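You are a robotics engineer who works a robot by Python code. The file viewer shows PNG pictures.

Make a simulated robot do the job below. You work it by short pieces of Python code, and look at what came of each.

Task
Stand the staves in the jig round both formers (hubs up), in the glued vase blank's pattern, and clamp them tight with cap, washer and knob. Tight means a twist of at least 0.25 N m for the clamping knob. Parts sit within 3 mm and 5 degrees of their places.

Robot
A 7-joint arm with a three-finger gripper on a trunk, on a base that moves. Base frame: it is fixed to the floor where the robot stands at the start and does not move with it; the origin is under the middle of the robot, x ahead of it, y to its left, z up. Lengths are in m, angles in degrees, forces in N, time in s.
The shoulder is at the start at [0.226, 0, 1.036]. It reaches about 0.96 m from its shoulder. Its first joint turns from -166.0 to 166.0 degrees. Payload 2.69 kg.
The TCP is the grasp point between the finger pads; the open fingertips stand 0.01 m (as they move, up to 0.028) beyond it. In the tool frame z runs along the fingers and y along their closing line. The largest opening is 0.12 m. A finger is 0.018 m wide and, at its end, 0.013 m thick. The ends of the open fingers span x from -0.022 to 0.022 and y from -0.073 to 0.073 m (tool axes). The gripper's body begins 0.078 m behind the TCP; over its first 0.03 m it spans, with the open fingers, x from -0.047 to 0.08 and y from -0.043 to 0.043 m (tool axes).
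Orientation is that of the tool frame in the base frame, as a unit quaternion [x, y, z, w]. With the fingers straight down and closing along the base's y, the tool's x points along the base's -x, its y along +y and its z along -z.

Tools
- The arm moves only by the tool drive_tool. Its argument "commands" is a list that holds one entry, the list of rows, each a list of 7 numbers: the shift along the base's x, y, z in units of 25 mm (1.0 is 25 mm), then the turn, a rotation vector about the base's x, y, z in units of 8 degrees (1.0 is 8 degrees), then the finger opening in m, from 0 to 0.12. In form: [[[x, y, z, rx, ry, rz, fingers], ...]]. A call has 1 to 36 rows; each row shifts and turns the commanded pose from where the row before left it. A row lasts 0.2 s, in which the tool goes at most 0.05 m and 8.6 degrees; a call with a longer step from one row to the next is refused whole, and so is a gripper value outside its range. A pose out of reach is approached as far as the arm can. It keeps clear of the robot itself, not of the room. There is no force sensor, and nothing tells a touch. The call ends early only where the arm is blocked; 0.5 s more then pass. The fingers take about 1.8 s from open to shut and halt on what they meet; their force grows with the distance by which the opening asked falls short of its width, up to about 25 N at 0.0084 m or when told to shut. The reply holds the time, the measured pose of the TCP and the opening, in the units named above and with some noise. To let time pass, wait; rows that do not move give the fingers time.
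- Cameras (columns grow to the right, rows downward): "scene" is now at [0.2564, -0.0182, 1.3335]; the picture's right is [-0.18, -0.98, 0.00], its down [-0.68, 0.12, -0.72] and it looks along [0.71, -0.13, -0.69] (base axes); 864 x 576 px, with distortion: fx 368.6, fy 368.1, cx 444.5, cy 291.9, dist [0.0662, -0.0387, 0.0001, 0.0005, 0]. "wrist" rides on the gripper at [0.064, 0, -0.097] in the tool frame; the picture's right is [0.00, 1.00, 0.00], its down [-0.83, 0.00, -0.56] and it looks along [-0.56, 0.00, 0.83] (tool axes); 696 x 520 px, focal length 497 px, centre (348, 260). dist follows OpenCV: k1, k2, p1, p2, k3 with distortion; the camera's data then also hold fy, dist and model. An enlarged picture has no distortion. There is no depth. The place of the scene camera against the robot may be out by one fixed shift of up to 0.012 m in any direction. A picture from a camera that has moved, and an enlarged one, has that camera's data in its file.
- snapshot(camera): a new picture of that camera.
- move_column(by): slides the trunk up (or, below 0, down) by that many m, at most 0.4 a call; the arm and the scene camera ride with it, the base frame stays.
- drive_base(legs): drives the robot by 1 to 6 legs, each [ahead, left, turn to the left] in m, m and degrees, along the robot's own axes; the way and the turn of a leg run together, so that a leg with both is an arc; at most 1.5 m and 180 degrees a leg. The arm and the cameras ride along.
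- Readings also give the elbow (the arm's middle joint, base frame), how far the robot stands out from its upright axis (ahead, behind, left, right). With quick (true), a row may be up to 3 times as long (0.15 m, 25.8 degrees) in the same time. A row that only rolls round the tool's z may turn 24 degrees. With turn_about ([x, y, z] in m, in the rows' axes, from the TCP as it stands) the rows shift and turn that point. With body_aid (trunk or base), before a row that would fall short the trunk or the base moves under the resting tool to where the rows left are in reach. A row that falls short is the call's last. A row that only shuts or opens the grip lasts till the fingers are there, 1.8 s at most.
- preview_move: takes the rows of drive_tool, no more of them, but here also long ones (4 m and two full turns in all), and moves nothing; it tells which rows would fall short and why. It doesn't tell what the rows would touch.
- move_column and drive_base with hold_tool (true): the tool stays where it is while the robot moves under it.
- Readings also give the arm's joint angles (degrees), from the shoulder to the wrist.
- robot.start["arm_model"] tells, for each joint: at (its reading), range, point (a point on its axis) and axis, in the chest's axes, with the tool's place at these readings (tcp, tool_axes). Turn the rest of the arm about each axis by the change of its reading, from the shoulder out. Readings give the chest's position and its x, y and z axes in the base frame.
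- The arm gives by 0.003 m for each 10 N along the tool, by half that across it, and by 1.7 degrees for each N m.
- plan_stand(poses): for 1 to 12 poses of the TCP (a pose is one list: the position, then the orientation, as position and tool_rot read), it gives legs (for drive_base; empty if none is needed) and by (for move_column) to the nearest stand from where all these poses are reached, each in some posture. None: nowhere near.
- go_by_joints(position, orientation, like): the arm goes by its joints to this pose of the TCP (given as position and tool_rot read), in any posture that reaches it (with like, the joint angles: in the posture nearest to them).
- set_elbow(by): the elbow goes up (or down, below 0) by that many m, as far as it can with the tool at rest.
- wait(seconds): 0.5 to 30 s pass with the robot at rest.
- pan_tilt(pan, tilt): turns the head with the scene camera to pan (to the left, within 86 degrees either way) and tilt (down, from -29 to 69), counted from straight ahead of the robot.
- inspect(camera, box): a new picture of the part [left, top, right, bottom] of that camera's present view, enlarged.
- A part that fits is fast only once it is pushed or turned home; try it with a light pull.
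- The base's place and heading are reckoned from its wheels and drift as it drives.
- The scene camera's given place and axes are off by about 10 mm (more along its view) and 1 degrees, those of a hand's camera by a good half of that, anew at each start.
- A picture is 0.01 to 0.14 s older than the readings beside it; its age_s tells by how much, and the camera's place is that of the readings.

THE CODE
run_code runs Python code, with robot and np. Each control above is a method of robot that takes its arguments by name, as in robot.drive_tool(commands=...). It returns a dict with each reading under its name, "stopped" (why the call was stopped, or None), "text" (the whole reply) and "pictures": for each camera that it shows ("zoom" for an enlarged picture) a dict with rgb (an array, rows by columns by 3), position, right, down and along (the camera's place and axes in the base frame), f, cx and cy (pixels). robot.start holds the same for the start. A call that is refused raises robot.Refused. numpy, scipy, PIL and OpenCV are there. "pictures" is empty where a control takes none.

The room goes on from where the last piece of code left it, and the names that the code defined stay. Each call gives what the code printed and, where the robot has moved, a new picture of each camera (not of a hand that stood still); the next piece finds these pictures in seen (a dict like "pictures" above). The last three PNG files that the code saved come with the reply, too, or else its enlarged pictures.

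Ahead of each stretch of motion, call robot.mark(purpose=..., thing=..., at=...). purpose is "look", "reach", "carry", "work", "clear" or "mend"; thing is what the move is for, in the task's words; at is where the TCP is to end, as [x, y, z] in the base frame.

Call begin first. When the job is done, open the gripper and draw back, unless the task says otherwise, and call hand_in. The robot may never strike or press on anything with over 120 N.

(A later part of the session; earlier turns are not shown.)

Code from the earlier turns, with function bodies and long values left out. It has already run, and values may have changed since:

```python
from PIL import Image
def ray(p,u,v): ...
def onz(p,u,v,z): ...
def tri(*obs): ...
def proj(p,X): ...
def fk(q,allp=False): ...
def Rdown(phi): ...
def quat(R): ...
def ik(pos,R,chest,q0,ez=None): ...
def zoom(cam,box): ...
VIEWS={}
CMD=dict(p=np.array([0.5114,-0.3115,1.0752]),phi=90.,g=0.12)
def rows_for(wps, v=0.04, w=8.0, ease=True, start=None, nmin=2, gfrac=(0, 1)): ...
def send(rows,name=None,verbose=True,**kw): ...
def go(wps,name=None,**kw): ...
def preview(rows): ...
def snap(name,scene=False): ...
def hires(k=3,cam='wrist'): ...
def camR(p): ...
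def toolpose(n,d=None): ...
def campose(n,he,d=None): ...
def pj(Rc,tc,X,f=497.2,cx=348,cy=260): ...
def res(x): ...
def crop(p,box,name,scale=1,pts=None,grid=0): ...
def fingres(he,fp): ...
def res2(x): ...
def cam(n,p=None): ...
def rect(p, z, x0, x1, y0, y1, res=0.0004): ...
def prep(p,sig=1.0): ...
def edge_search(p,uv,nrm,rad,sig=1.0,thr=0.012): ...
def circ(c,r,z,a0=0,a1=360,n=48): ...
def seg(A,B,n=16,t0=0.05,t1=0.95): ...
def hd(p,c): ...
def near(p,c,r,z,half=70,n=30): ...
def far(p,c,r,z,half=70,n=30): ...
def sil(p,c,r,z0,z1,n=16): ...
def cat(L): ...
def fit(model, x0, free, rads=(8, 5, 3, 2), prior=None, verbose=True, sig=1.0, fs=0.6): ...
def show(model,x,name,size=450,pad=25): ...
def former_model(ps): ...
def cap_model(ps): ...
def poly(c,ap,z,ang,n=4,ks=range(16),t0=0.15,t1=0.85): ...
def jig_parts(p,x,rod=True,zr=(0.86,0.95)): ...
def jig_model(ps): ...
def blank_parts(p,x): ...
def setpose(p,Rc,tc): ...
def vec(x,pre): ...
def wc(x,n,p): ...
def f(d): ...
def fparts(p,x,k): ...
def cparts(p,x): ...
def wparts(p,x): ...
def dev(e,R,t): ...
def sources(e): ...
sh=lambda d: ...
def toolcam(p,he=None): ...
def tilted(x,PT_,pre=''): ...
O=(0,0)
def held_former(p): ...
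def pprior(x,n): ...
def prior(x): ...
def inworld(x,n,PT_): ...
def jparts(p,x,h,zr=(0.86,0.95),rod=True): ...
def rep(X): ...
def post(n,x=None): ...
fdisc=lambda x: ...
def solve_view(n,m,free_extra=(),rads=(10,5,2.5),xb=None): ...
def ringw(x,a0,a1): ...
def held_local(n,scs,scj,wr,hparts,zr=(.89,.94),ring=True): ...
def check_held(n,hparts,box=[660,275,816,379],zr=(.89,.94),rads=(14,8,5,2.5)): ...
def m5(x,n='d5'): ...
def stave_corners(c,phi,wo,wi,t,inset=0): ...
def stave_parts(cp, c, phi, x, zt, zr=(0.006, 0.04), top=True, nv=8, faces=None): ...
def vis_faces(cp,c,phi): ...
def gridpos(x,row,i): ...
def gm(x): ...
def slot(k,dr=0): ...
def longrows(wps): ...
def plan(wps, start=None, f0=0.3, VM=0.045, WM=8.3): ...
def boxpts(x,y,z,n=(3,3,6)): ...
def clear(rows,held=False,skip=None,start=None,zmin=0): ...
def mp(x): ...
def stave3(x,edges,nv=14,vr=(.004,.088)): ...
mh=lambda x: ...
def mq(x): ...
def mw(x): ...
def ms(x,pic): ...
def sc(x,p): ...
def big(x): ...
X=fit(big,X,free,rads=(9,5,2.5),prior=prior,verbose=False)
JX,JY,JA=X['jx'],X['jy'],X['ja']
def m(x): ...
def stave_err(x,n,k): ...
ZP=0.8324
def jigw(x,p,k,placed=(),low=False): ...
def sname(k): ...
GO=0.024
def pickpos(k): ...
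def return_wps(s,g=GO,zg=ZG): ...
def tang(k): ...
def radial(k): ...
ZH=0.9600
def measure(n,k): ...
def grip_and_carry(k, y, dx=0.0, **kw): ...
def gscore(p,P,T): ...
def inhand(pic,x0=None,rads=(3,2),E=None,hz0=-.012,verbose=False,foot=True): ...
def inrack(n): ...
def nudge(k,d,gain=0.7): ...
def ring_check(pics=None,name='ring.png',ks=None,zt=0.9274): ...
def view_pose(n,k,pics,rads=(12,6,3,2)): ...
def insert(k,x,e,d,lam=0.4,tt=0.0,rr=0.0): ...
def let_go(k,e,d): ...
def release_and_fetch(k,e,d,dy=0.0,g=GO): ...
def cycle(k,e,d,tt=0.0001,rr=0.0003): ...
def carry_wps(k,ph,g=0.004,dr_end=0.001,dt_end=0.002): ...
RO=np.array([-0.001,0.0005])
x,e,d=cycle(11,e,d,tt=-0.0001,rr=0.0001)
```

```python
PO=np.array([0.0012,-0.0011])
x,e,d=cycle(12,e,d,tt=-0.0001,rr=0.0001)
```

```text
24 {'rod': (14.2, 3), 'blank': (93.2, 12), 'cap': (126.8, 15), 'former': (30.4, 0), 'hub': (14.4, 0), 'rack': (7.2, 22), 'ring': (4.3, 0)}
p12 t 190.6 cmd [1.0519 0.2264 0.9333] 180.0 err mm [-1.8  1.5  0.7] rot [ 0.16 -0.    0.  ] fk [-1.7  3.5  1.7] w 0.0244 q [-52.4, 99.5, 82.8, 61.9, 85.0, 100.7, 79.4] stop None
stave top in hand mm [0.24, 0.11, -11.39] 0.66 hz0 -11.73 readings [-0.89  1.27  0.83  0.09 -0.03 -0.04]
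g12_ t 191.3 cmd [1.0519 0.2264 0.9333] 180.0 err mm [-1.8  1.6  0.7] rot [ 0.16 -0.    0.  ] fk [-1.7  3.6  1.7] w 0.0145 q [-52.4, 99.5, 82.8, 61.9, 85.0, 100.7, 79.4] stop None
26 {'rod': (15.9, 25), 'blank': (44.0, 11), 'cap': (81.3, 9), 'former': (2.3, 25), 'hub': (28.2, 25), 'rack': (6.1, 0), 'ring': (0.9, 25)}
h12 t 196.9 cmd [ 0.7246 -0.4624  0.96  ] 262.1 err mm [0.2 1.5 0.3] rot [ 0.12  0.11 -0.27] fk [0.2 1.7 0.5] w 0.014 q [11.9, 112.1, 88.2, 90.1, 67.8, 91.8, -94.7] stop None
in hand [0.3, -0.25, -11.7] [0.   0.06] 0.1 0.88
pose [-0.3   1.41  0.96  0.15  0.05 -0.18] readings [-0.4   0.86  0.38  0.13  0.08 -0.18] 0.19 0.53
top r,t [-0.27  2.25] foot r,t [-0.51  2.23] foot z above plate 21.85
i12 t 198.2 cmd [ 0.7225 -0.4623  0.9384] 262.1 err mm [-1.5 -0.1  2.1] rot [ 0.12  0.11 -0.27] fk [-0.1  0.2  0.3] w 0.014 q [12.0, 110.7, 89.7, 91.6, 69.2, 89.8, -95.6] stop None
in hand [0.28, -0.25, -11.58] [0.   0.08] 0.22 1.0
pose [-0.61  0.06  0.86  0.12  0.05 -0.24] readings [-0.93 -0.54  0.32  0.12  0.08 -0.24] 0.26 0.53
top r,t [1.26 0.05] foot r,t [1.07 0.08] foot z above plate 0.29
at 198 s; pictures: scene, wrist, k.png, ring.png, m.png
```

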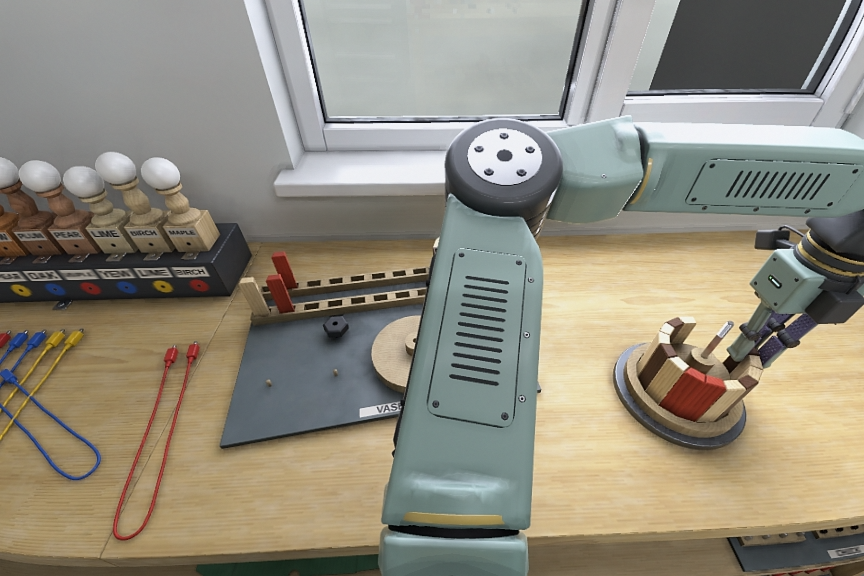

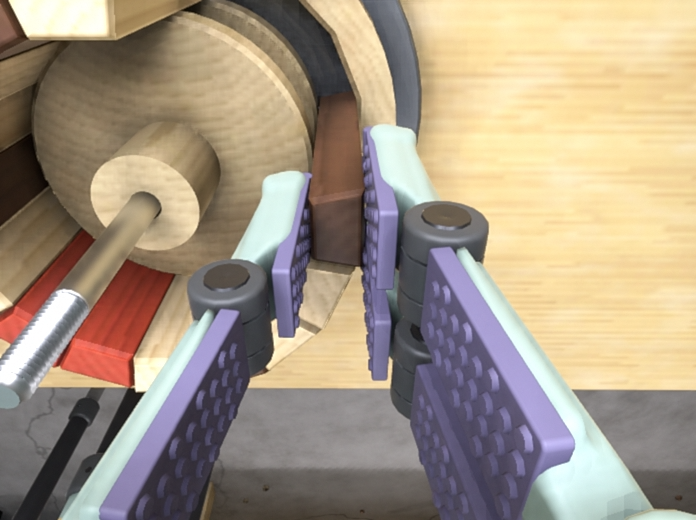

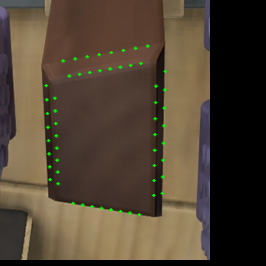

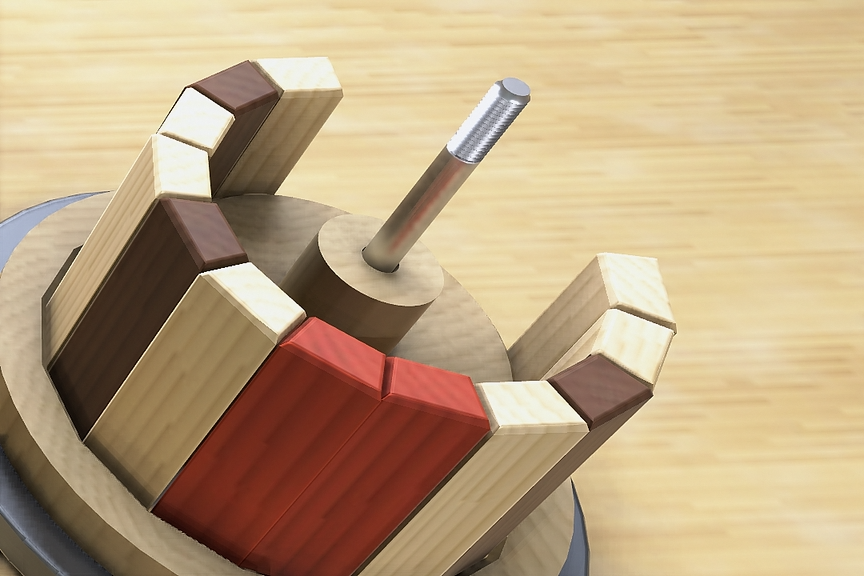

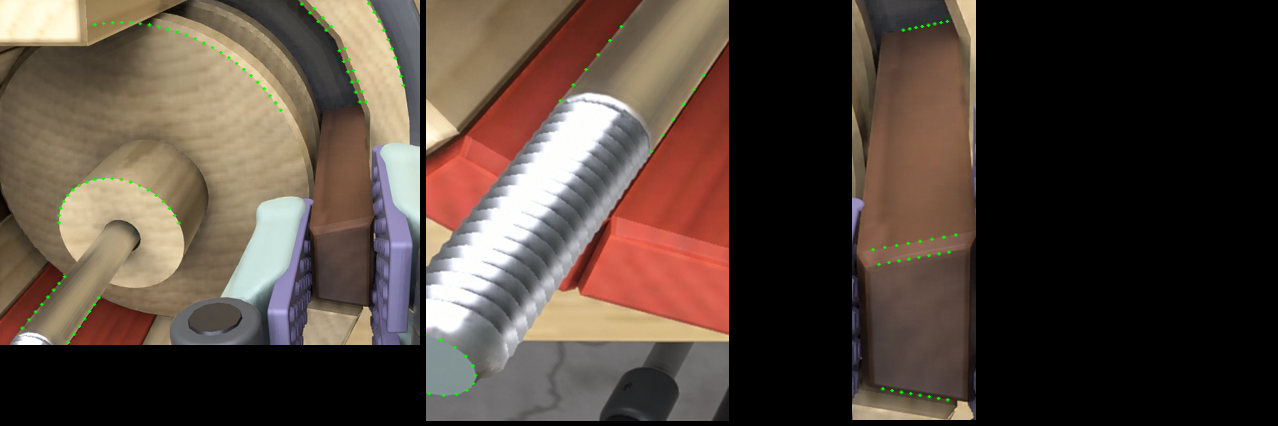

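```python
def jigw(x,p,k,placed=(),low=False):
    c=(x['jx'],x['jy']);q=(x['qx'],x['qy']);a=x['ja']+22.5*k;rt=x['frd']-x['fch']
    L=[circ(c,x['rtr'],x['rtz'],n=16),sil(p,c,x['jrr'],.935,.955,8)]
    if k<=13: L+=[circ(q,x['frh'],x['qz'],a+10,a+170,20),circ(c,x['jro'],x['jz'],a+15,a+50,16),poly(c,x['jap2'],x['jz2'],x['ja'],ks=[k+1],n=8),poly(c,x['jap'],x['jz'],x['ja'],ks=[k+1],n=8),circ(q,rt,x['qz']-x['qd'],a+25,a+55,12)]
    else: L+=[circ(q,x['frh'],x['qz'],a+10,a+170,20),circ(c,x['jro'],x['jz'],a+14,a+45,16),circ(q,x['frb'],x['qz'],a+20,a+160,10)]
    return cat(L)
x,e,d=cycle(13,e,d,tt=-0.0002,rr=-0.0003)
```

```text
24 {'rod': (14.2, 3), 'blank': (106.9, 12), 'cap': (124.2, 16), 'former': (30.8, 0), 'hub': (15.1, 0), 'rack': (7.2, 22), 'ring': (3.6, 0)}
p13 t 204.2 cmd [0.9902 0.2264 0.9333] 180.0 err mm [-0.8  2.1  0.6] rot [0.16 0.32 0.  ] fk [-1.2  3.7 -0.2] w 0.0243 q [-63.7, 100.3, 82.4, 79.5, 81.2, 99.5, 72.7] stop None
stave top in hand mm [-0.83, -0.25, -10.89] 0.57 hz0 -10.64 readings [-0.91  1.88 -0.26  0.12  0.26  0.04]
g13_ t 205.4 cmd [0.9902 0.2259 0.9333] 180.0 err mm [-1.5  1.4 -1.5] rot [-0.   -0.32 -0.16] fk [-1.4  2.5 -0.3] w 0.014 q [-64.0, 100.2, 82.2, 80.2, 81.3, 99.1, 72.4] stop None
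25 {'rod': (16.2, 24), 'blank': (69.0, 11), 'cap': (81.2, 8), 'former': (2.6, 24), 'hub': (28.5, 24), 'rack': (5.7, 0), 'ring': (0.8, 24)}
h13 t 210.8 cmd [ 0.7457 -0.4604  0.96  ] 284.6 err mm [-0.3  1.7 -0.1] rot [ 0.21  0.14 -0.16] fk [ 1.9  1.  -1.8] w 0.014 q [11.2, 110.9, 87.9, 87.8, 69.1, 92.9, -114.5] stop None
in hand [0.36, -0.25, -10.66] [0.   0.05] 0.08 0.97
pose [-0.21  1.17 -0.48  0.13  0.09 -0.11] readings [-0.14  0.61 -0.27  0.15  0.09 -0.11] 0.13 0.62
top r,t [0.28 2.57] foot r,t [0.02 2.56] foot z above plate 21.44
i13 t 212.1 cmd [ 0.7432 -0.4604  0.9378] 284.6 err mm [-0.2  1.8 -0.3] rot [ 0.31  0.27 -0.16] fk [ 0.9  1.5 -0.6] w 0.014 q [11.0, 109.6, 89.2, 89.7, 70.3, 91.0, -115.5] stop None
in hand [0.31, -0.25, -10.54] [0.   0.02] 0.1 0.94
pose [-0.95  1.48  0.12  0.22  0.13 -0.17] readings [-0.63  0.91  0.04  0.23  0.13 -0.18] 0.19 0.48
top r,t [-0.79 -0.42] foot r,t [-1.2 -0.5] foot z above plate -0.01
at 212 s; pictures: scene, wrist, k.png, ring.png, m.png
```

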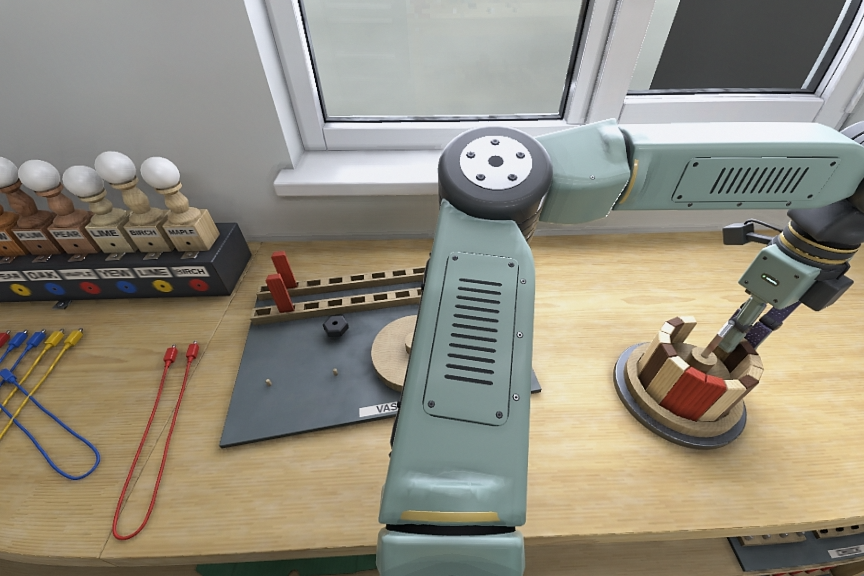

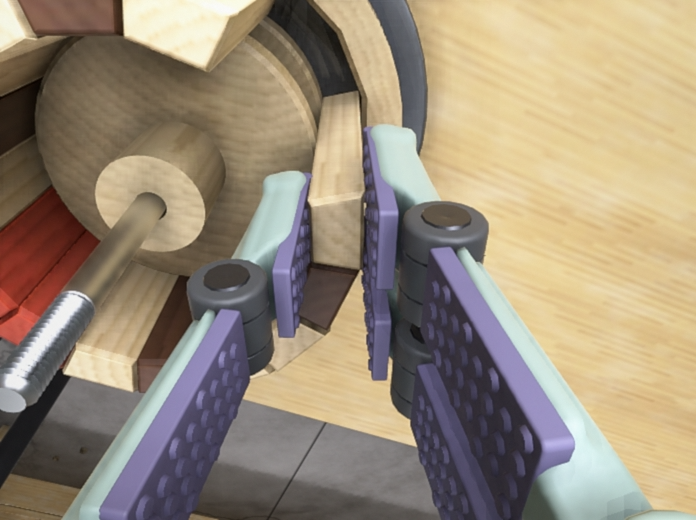

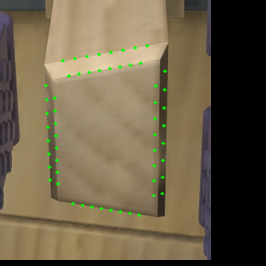

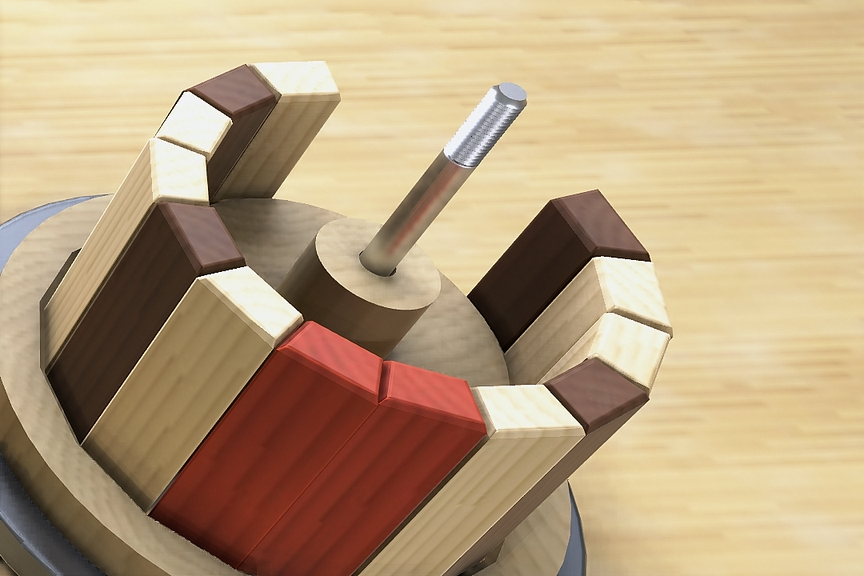

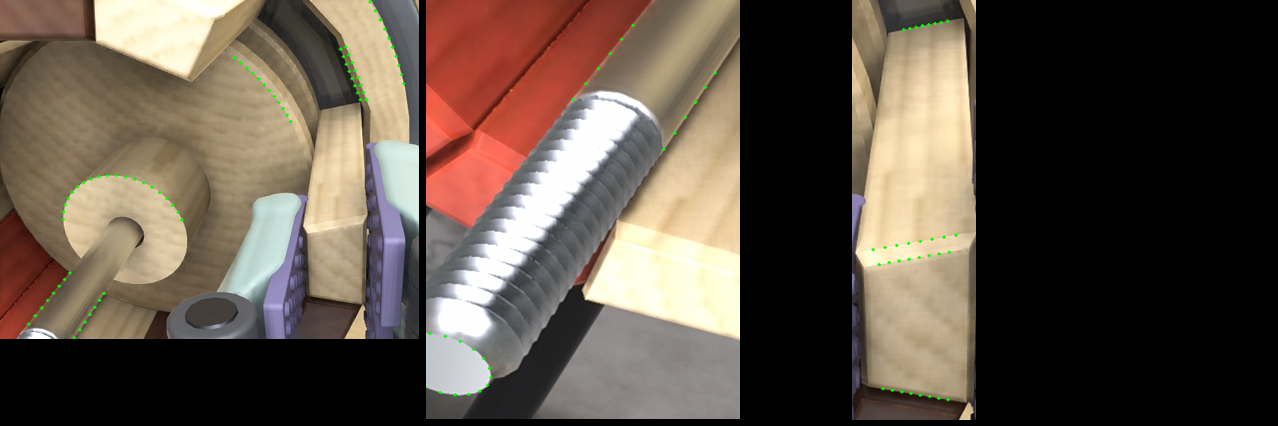

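```python
PO=np.array([0.0012,-0.0013])
y=release_and_fetch(14,e,d);assert abs(y['hx'])<.003 and abs(y['hy'])<.003 and y['_in']>.35
rp=sc(X,zoom('scene',[640,305,790,417]));o=ring_check([rp],ks=[0,1,11,12,13])
x,e,d=grip_and_carry(14,y)
```

```text
23 {'rod': (15.3, 1), 'blank': (96.9, 12), 'cap': (122.0, 15), 'former': (30.3, 0), 'hub': (14.7, 0), 'rack': (28.0, 22), 'ring': (3.9, 0)}
p14 t 217.7 cmd [0.9904 0.1852 0.9333] 180.0 err mm [-1.9 -0.8  1. ] rot [-0.08  0.08 -0.08] fk [-2.4  2.5 -1.2] w 0.0244 q [-62.0, 100.0, 81.3, 83.8, 80.8, 99.6, 66.7] stop None
stave top in hand mm [1.23, -0.16, -10.49] 0.64 hz0 -11.08 readings [-1.57  0.12  0.18 -0.06  0.02 -0.12]
ring tops (r,t mm): {0: (-1.0, 0.2, 0.6), 1: (-0.1, -0.4, 0.5), 11: (-0.5, -0.4, 0.5), 12: (-0.4, -0.4, 0.6), 13: (-1.1, 0.3, 0.3)}
g14_ t 218.9 cmd [0.9904 0.186  0.9333] 180.0 err mm [-1.5  1.7 -0.7] rot [-0.08  0.08 -0.08] fk [-2.1  2.2 -1.1] w 0.0138 q [-62.0, 100.0, 81.3, 83.7, 80.8, 99.6, 66.9] stop None
25 {'rod': (16.5, 24), 'blank': (57.8, 11), 'cap': (80.1, 8), 'former': (2.9, 24), 'hub': (28.7, 24), 'rack': (31.5, 0), 'ring': (0.5, 24)}
h14 t 224.4 cmd [ 0.7644 -0.4504  0.96  ] 307.1 err mm [-1.1  1.  -1.3] rot [ 0.15 -0.07 -0.05] fk [-0.4  1.4  0.4] w 0.0138 q [9.2, 110.7, 88.0, 87.6, 69.3, 92.9, -134.8] stop None
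in hand [0.59, -0.25, -10.83] [0.   0.04] 0.07 0.97
pose [-1.1   1.21 -0.58  0.2  -0.02 -0.07] readings [-0.67  0.83 -1.04  0.15 -0.   -0.07] 0.13 0.67
top r,t [0.1  1.79] foot r,t [-0.15  2.08] foot z above plate 21.18
at 224 s; pictures: scene, wrist, k.png, ring.png, m.png
```

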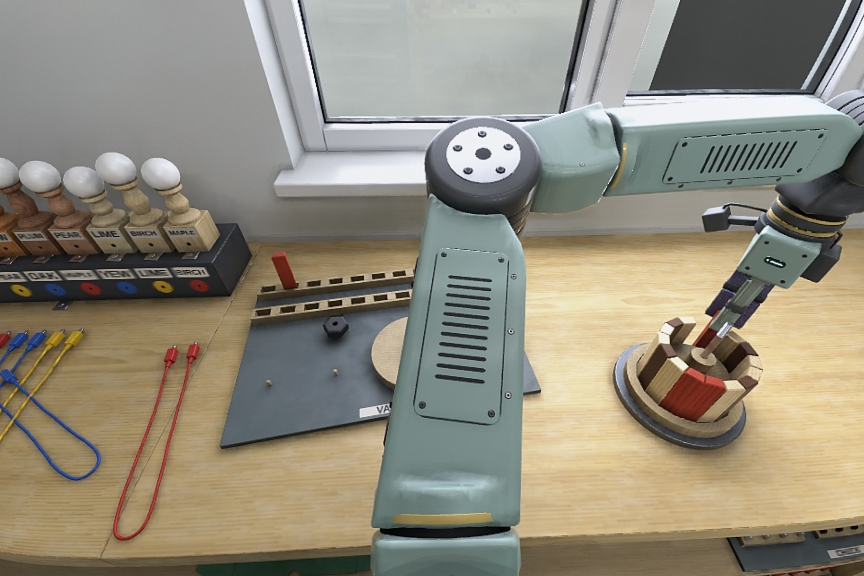

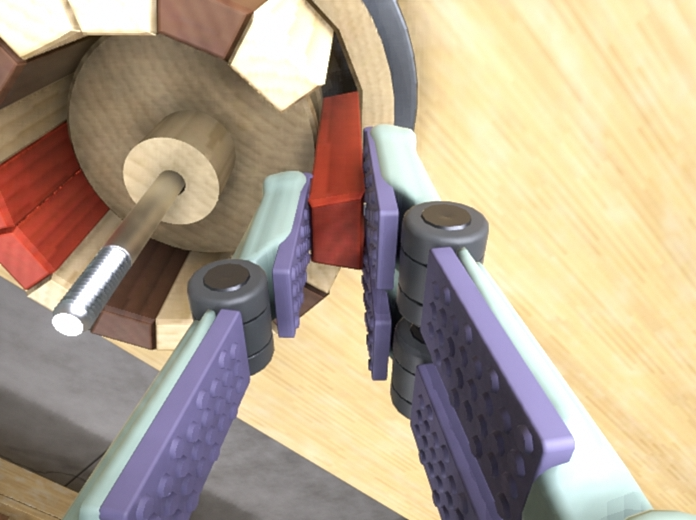

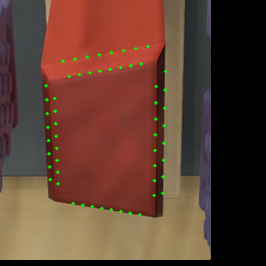

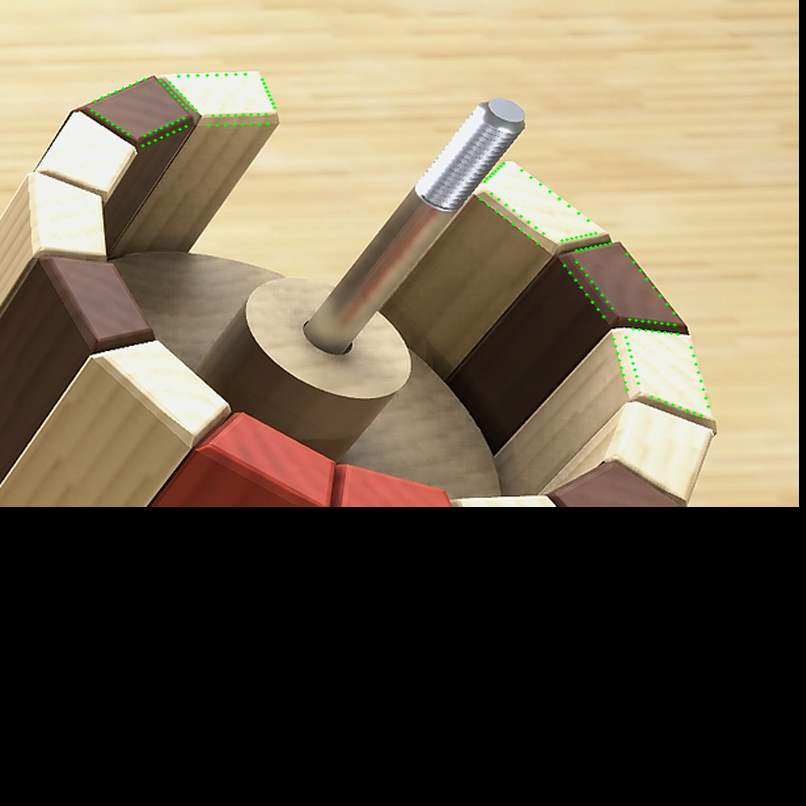

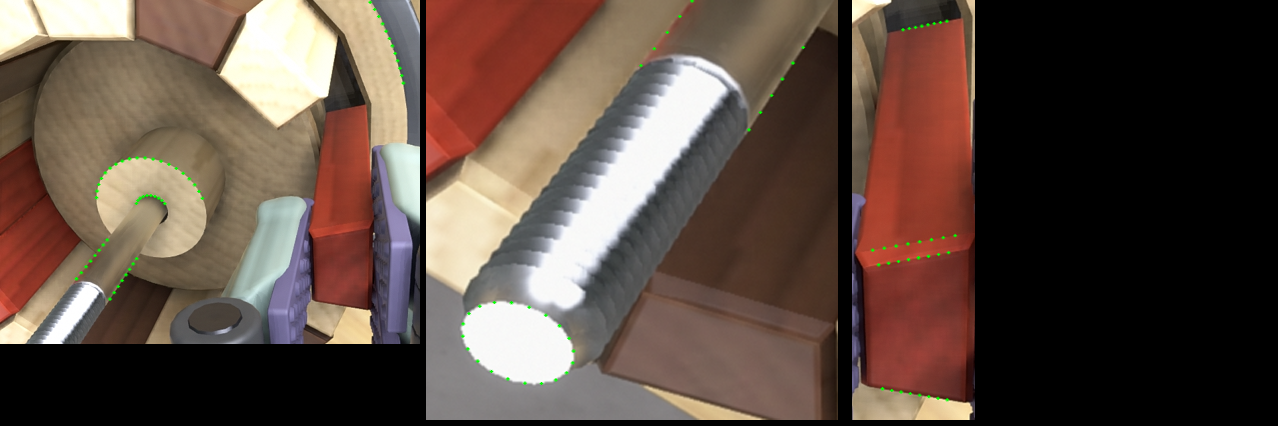

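```python
x,e,d=insert(14,x,e,d,lam=0.3,tt=-0.0003,rr=0.0001)
```

```text
i14 t 225.6 cmd [ 0.7626 -0.4517  0.938 ] 307.1 err mm [-1.1  0.8 -0.9] rot [ 0.25 -0.04 -0.05] fk [-0.9  1.   0.4] w 0.0138 q [9.3, 109.3, 89.5, 89.0, 70.6, 91.0, -135.6] stop None
in hand [0.51, -0.25, -10.65] [0.   0.03] 0.11 0.94
pose [-1.14  1.14 -0.23  0.22  0.02 -0.1 ] readings [-0.83  0.55 -1.04  0.19  0.04 -0.1 ] 0.13 0.57
top r,t [ 0.11 -0.39] foot r,t [-0.19 -0.15] foot z above plate -0.28
at 226 s; pictures: scene, wrist, m.png
```

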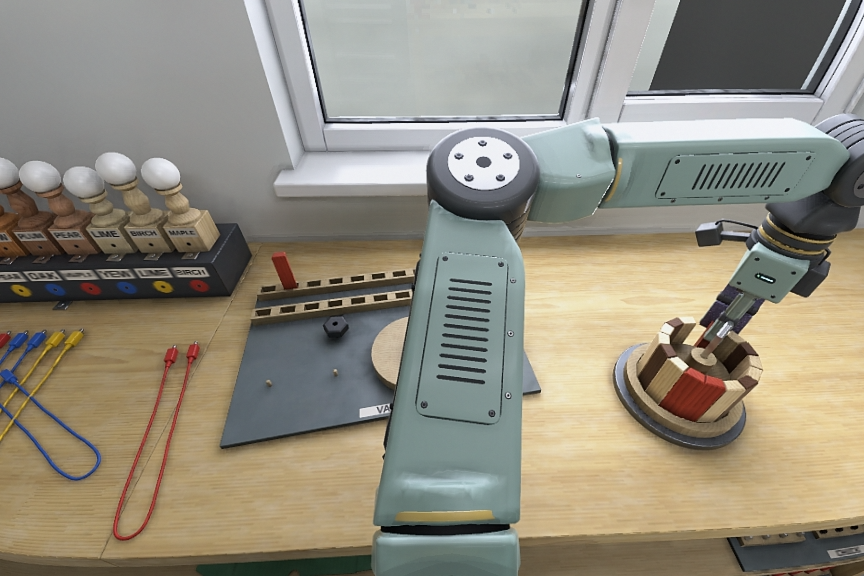

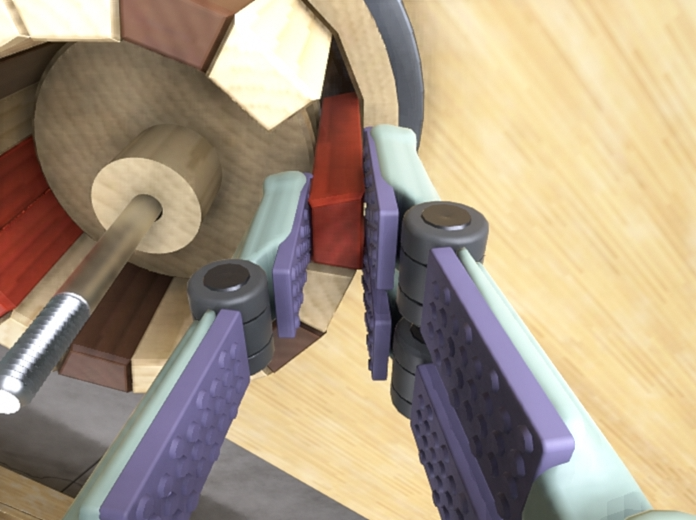

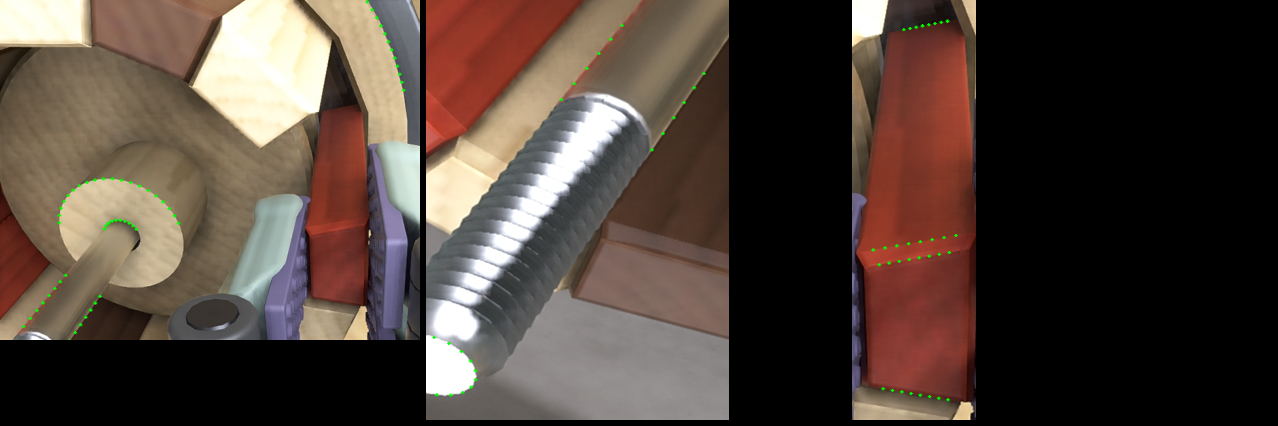

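```python
PO=np.array([0.0012,-0.0008])
y=release_and_fetch(15,e,d);assert abs(y['hx'])<.003 and abs(y['hy'])<.003 and y['_in']>.35
rp=sc(X,zoom('scene',[650,295,794,391]));o=ring_check([rp],ks=[0,1,12,13,14])
Image.fromarray(rect(rp,0.9274,JX-.075,JX+.075,JY-.075,JY+.075,0.0002)).save('r.png')
```

```text
24 {'rod': (16.2, 1), 'blank': (79.1, 13), 'cap': (126.2, 15), 'former': (30.5, 0), 'hub': (15.5, 0), 'rack': (9000.0, 0), 'ring': (3.1, 0)}
p15 t 231.9 cmd [1.0521 0.1857 0.9333] 180.0 err mm [ 0.4  1.9 -0.5] rot [-0.   -0.16 -0.16] fk [-0.6  2.3 -0.9] w 0.0245 q [-51.4, 99.8, 83.1, 66.7, 83.7, 100.0, 73.6] stop None
stave top in hand mm [-0.12, 0.35, -10.26] 0.61 hz0 -10.56 readings [-0.43  1.27 -0.34  0.02 -0.14 -0.13]
ring tops (r,t mm): {0: (-1.0, 0.1, 0.6), 1: (-0.1, 0.5, 0.7), 12: (0.3, -0.2, 0.5), 13: (-1.1, -0.5, 0.5), 14: (0.3, 0.2, 0.6)}
at 232 s; pictures: scene, wrist, k.png, ring.png, r.png
```

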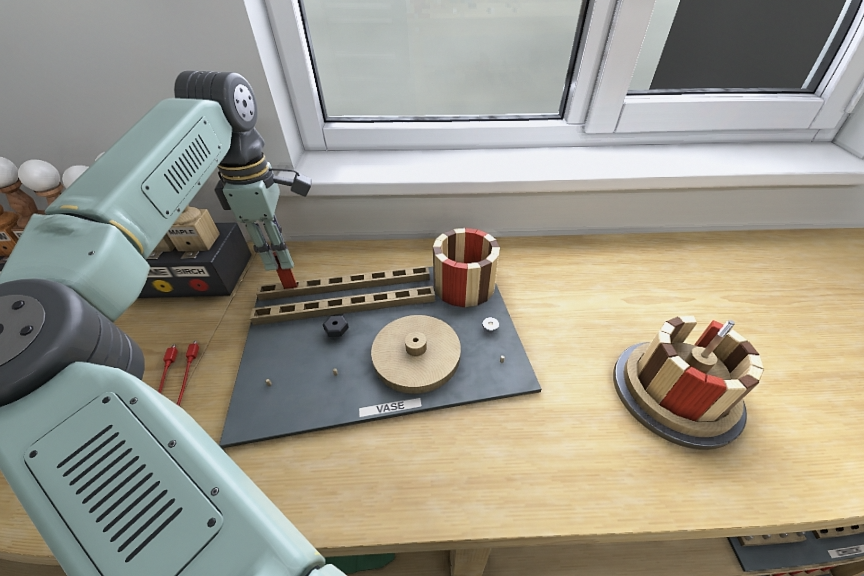

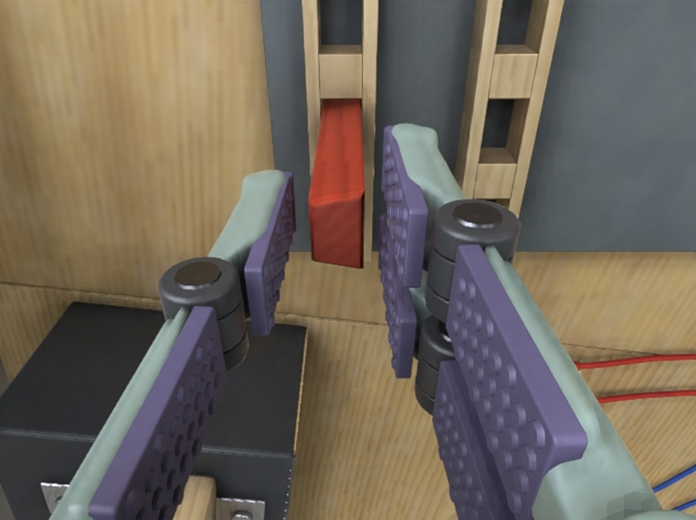

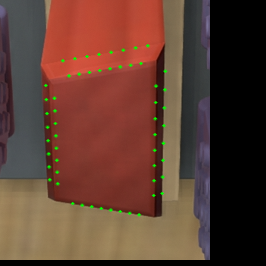

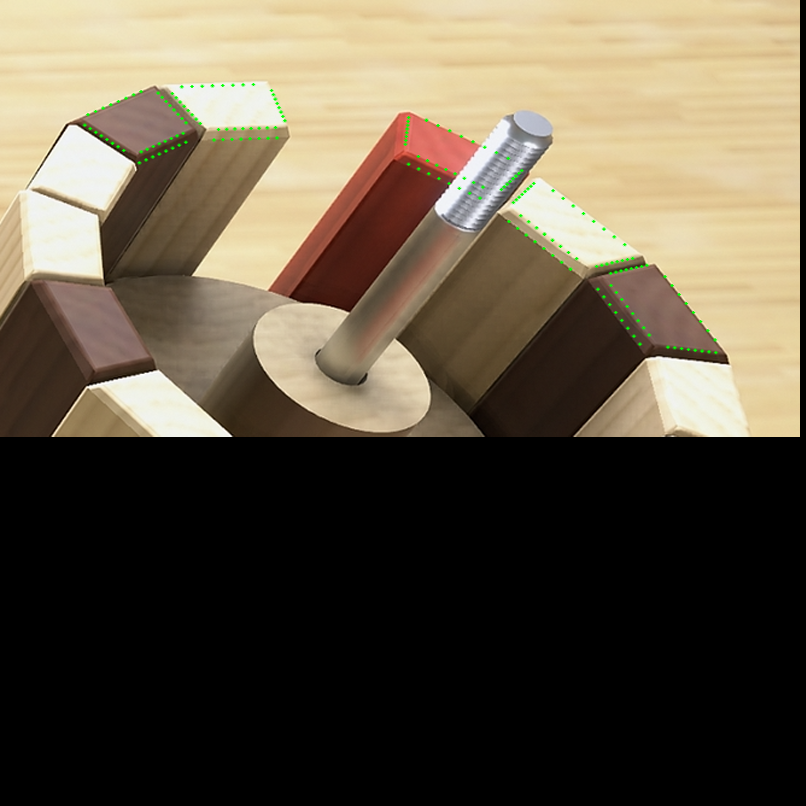

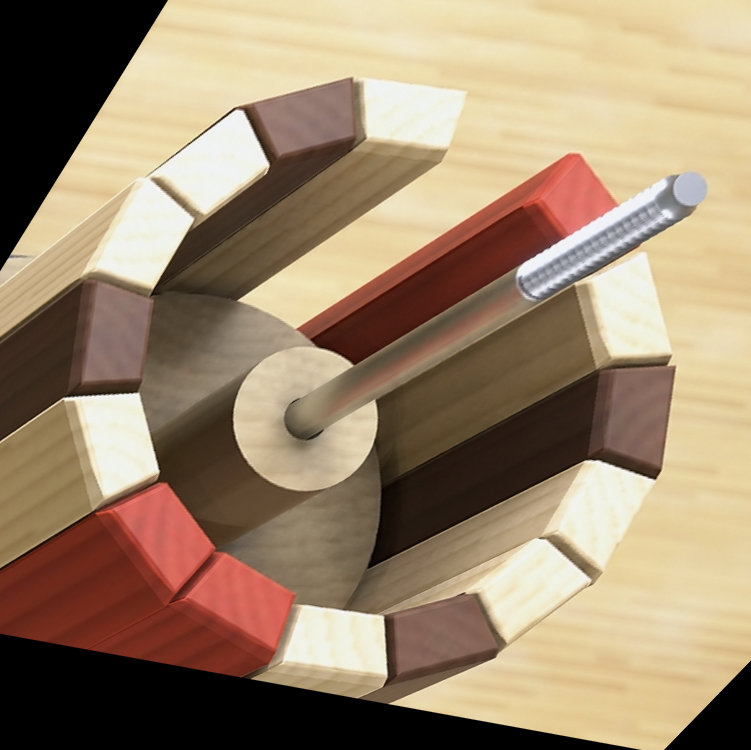

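```python
RO=np.array([-0.001,0.0011])
def carry_wps(k,ph,g=0.004,dr_end=0.005,dt_end=0.0):
    p=CMD['p'];e=slot(k,dr_end)-RO;dph=ph-180;top=slot(k,0.018)-RO;S=p[:2];u=(top-S)/np.linalg.norm(top-S)
    return [(*S,p[2]+0.03,180,g,.7),(*(S+u*0.01),1.015,180+0.06*dph,g,1),(*(S+u*0.06),1.05,180+0.18*dph,g,1),(*(top-u*0.05+radial(k)*.01),1.052,180+0.88*dph,g,1),(*top,1.035,180+0.99*dph,g,.7),(*(slot(k,0.012)-RO),0.99,ph,g,.5),(*e,ZH,ph,g,.12)]
x,e,d=grip_and_carry(15,y)
```

```text
g15_ t 232.6 cmd [1.0521 0.1857 0.9333] 180.0 err mm [-1.4  0.6  0.3] rot [-0.   -0.16 -0.16] fk [-0.9  1.3 -1. ] w 0.0146 q [-51.4, 99.8, 83.1, 66.9, 83.7, 100.0, 73.5] stop None
26 {'rod': (20.7, 25), 'blank': (24.0, 11), 'cap': (80.3, 10), 'former': (7.2, 25), 'hub': (31.9, 25), 'rack': (9000.0, 0), 'ring': (0.0, 23)}
h15 t 238.2 cmd [ 0.7803 -0.4384  0.96  ] 329.6 err mm [-1.6  1.3 -0.9] rot [-0.1  -0.06 -0.3 ] fk [-0.3  1.5 -1.4] w 0.014 q [7.1, 111.9, 89.1, 87.7, 68.3, 91.7, -154.7] stop None
in hand [0.97, -0.25, -10.56] [0.   0.01] 0.09 0.78
pose [-1.3  -0.05 -0.96 -0.04 -0.12 -0.28] readings [-0.86  0.22 -0.82 -0.03 -0.12 -0.29] 0.19 0.62
top r,t [ 5.08 -2.11] foot r,t [ 5.29 -2.05] foot z above plate 21.07
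at 238 s; pictures: scene, wrist, m.png
```

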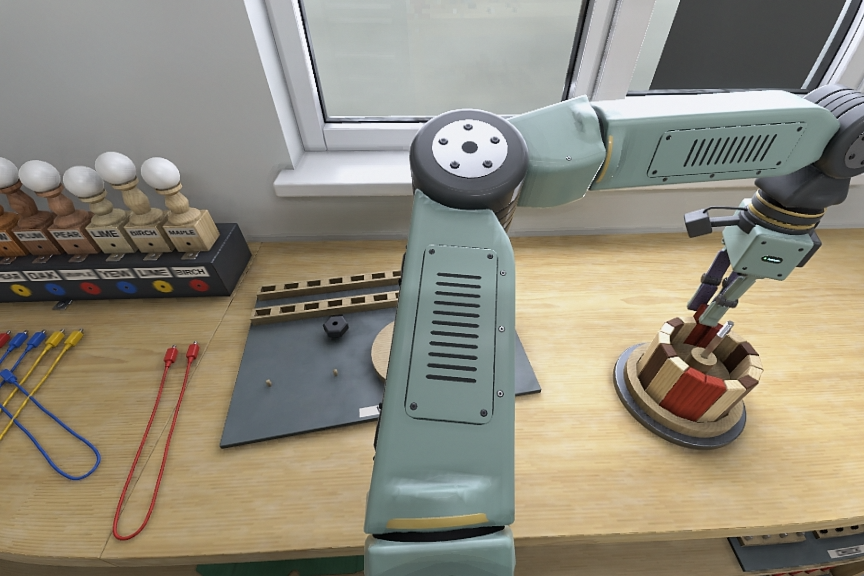

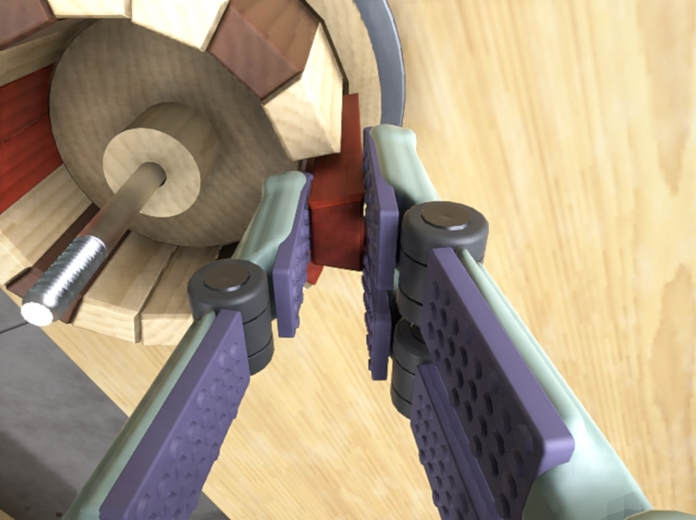

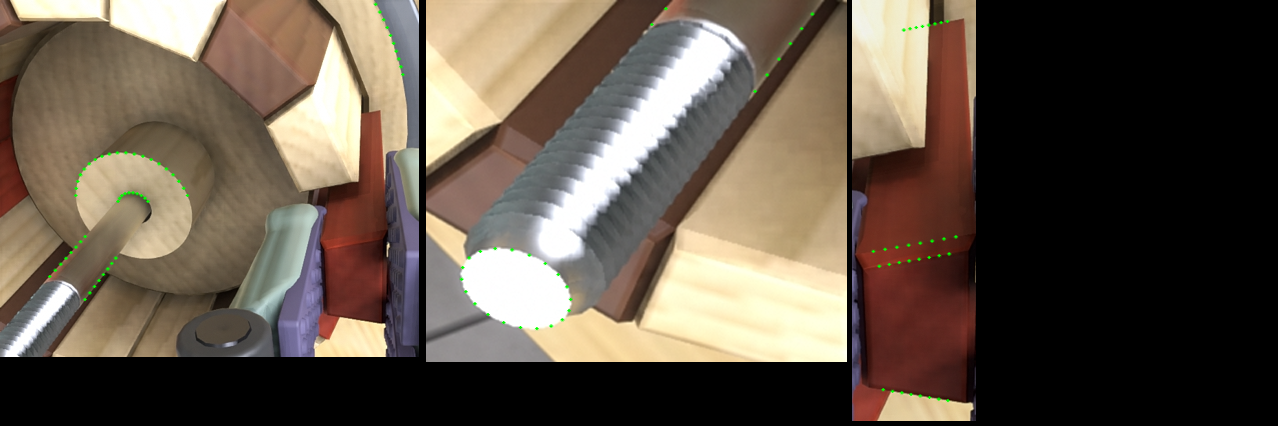

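```python
p=CMD['p'].copy();ph=CMD['phi'];c1=tang(15)*0.0014-radial(15)*0.001;c2=tang(15)*0.0017-radial(15)*0.0052
rows=plan([(*(p[:2]+c1),p[2]-.0005,ph,.004,.05),(*(p[:2]+c2),p[2]-.0035,ph,.004,.04)],f0=.04);print(len(rows))
r=send(rows,'m15');x,e,d=measure('m15',15)
```

```text
4
m15 t 239.3 cmd [ 0.7767 -0.4343  0.9565] 329.6 err mm [-2.5  0.4 -0.8] rot [-0.04 -0.16 -0.3 ] fk [-0.7  2.  -1.2] w 0.014 q [6.3, 111.9, 89.0, 89.4, 68.3, 91.2, -155.5] stop None
in hand [0.9, -0.25, -10.43] [0.   0.17] 0.1 0.72
pose [-1.69  0.23  0.24 -0.05 -0.16 -0.29] readings [-1.18 -0.   -0.64  0.01 -0.13 -0.29] 0.15 0.68
top r,t [-0.58 -0.3 ] foot r,t [-0.31  0.06] foot z above plate 18.9
at 239 s; pictures: scene, wrist, m.png
```

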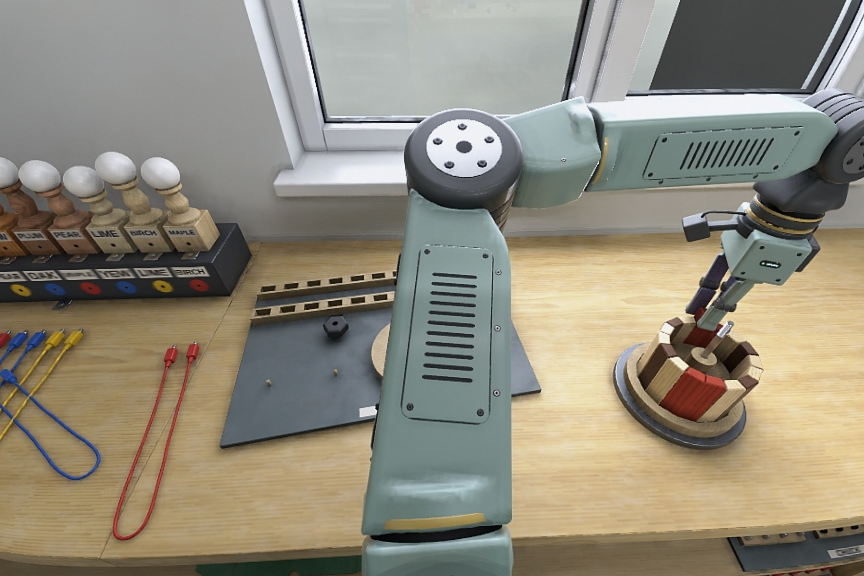

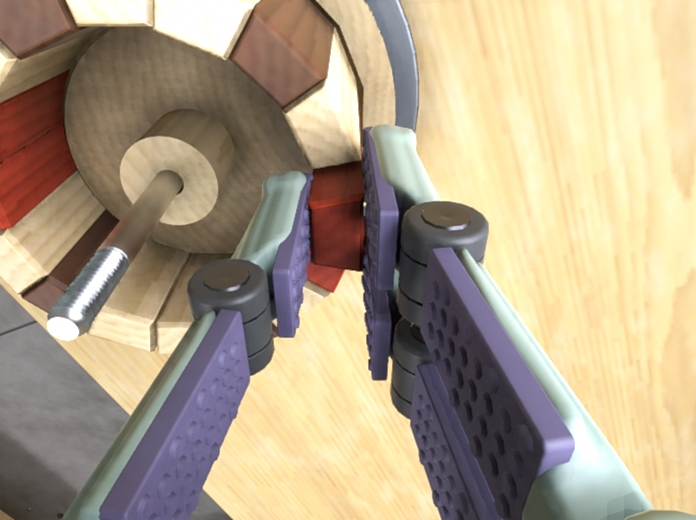

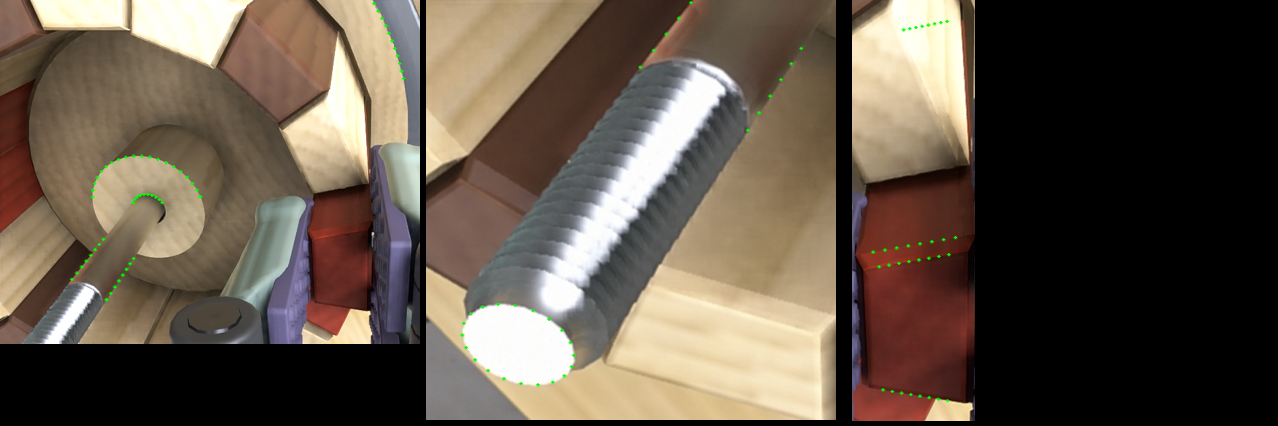

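```python
p=CMD['p'].copy();c=radial(15)*0.0002
rows=plan([(*(p[:2]+c),p[2]-.006,ph,.004,.08),(*(p[:2]+c),p[2]-.0185,ph,.004,.06)],f0=.06);print(len(rows))
r=send(rows,'i15');x,e,d=measure('i15',15)
Image.fromarray(zoom('wrist',[200,120,460,340])['rgb']).save('v.png')
```

```text
6
i15 t 241.0 cmd [ 0.7769 -0.4344  0.938 ] 329.6 err mm [-1.9  1.3  0.5] rot [ 0.1   0.06 -0.4 ] fk [ 0.3  1.7 -0.8] w 0.014 q [6.3, 110.6, 90.3, 90.0, 69.2, 89.8, -155.7] stop None
in hand [-0.67, -0.25, -10.46] [0.   1.67] 0.47 0.47
pose [-0.68 -0.06  0.39  0.06  0.11 -0.26] readings [-0.15  0.29 -0.2   0.08  0.13 -0.27] 0.17 0.56
top r,t [0.59 1.53] foot r,t [0.4  4.29] foot z above plate 0.56
at 241 s; pictures: scene, wrist, m.png, v.png
```

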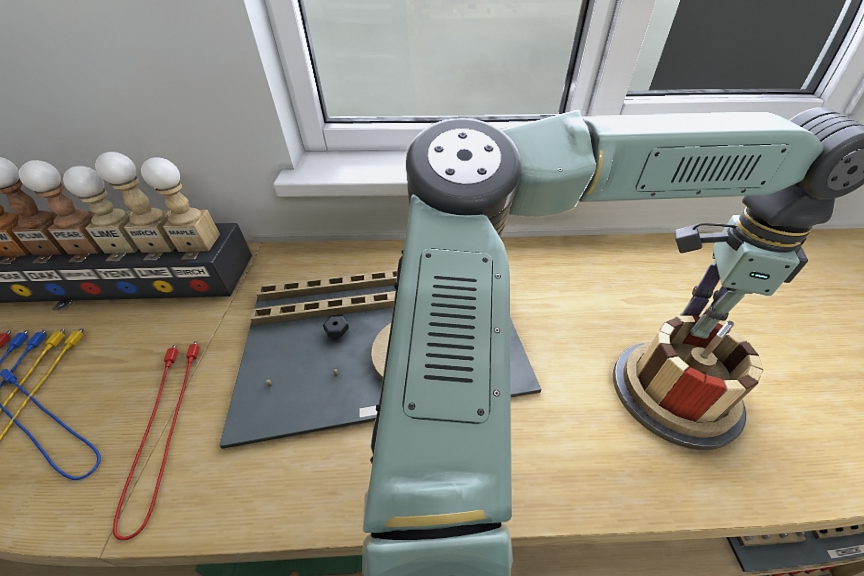

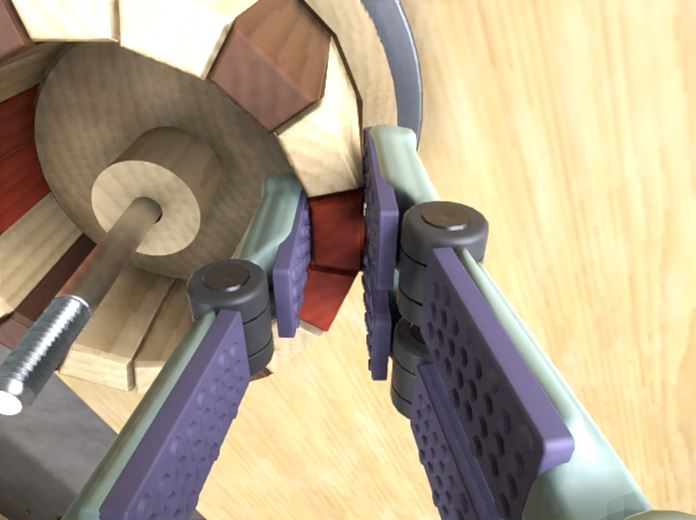

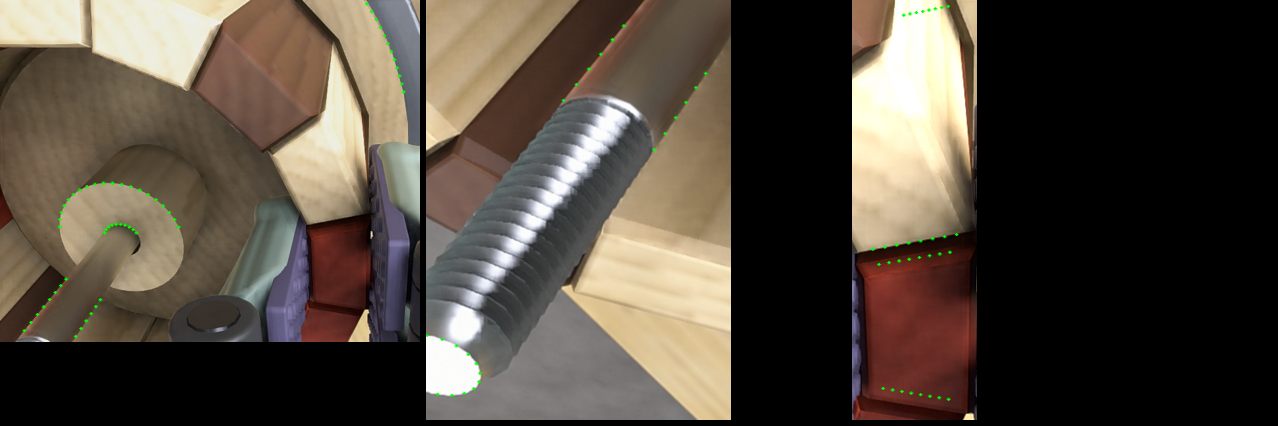

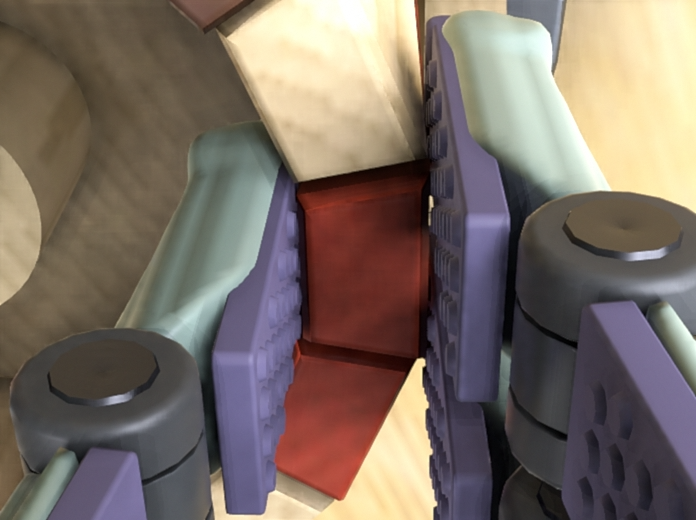

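```python
e[1,2]=ZP;let_go(15,e,d)
s=np.array([X['cx']+0.0008,X['cy']-0.0012]);p=CMD['p'];S=p[:2];ph=CMD['phi'];dph=180-ph;u=(s-S)/np.linalg.norm(s-S)
rows=plan([(*S,p[2]+.028,ph,GO,.7),(*(S+u*.008),1.012,ph+.05*dph,GO,1),(*(S+u*.07),1.03,ph+.22*dph,.03,1),(*(s-u*.07),.97,ph+.88*dph,.046,1),(*(s-u*.006),.925,180,.046,.6),(*s,.9,180,.046,.4),(*s,.8785,180,.046,.12)],f0=.2)
print(len(rows),clear(rows,zmin=.9))
robot.mark(purpose='reach',thing='cap',at=[*map(float,s),.8785])
r=send(rows,'k0');snap('k0')
def held_cap(p): return lambda x:[(p,*tilted(x,cat([circ(O,.017,.0393,n=40),circ(O,.0044,.0393,n=24),circ(O,.017,.0193,130,230,16)])))]
z=zoom('wrist',[174,60,522,320]);hc=fit(held_cap(toolcam(z)),dict(x=0,y=0,z=-.051,rx=0,ry=0),['x','y','z'],rads=(14,8,4,2));show(held_cap(toolcam(z)),hc,'m.png',400)
rp=sc(X,zoom('scene',[630,305,780,425]));o=ring_check([rp])
Image.fromarray(rect(rp,0.9274,JX-.075,JX+.075,JY-.075,JY+.075,0.0002)).save('r.png')
```

```text
25 {'rod': (15.7, 1), 'blank': (79.0, 18), 'cap': (9.2, 22), 'former': (30.4, 0), 'hub': (14.9, 0), 'rack': (9000.0, 0), 'ring': (3.0, 0)}
k0 t 246.8 cmd [ 0.8609 -0.0289  0.8785] 180.0 err mm [-0.1  1.1 -1.8] rot [-0.08  0.08  0.  ] fk [-1.   3.8 -1.6] w 0.0458 q [-57.9, 98.0, 82.3, 121.2, 79.1, 92.3, 25.7] stop None
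n 60 of 80 med|r| 0.34 {'x': -0.00078, 'y': -0.00013, 'z': -0.04999}
ring tops (r,t mm): {0: (-0.9, 0.4, 0.6), 1: (0.1, -0.0, 0.5), 2: (0.3, -0.5, 0.5), 3: (0.2, -0.4, 0.5), 4: (-0.9, -0.8, 0.7), 5: (-0.7, -0.4, 0.5), 6: (-1.0, -0.0, 0.7), 7: (-1.6, 0.0, 0.7), 8: (-0.1, -0.3, 0.7), 9: (-0.2, -0.6, 0.5), 10: (-1.0, -1.0, 0.5), 11: (-0.6, -0.5, 0.5), 12: (-0.5, -0.4, 0.7), 13: (-1.4, -0.4, 0.5), 14: (0.0, 0.4, 0.7), 15: (-0.3, 0.4, 0.7)}
at 247 s; pictures: scene, wrist, m.png, ring.png, r.png
```

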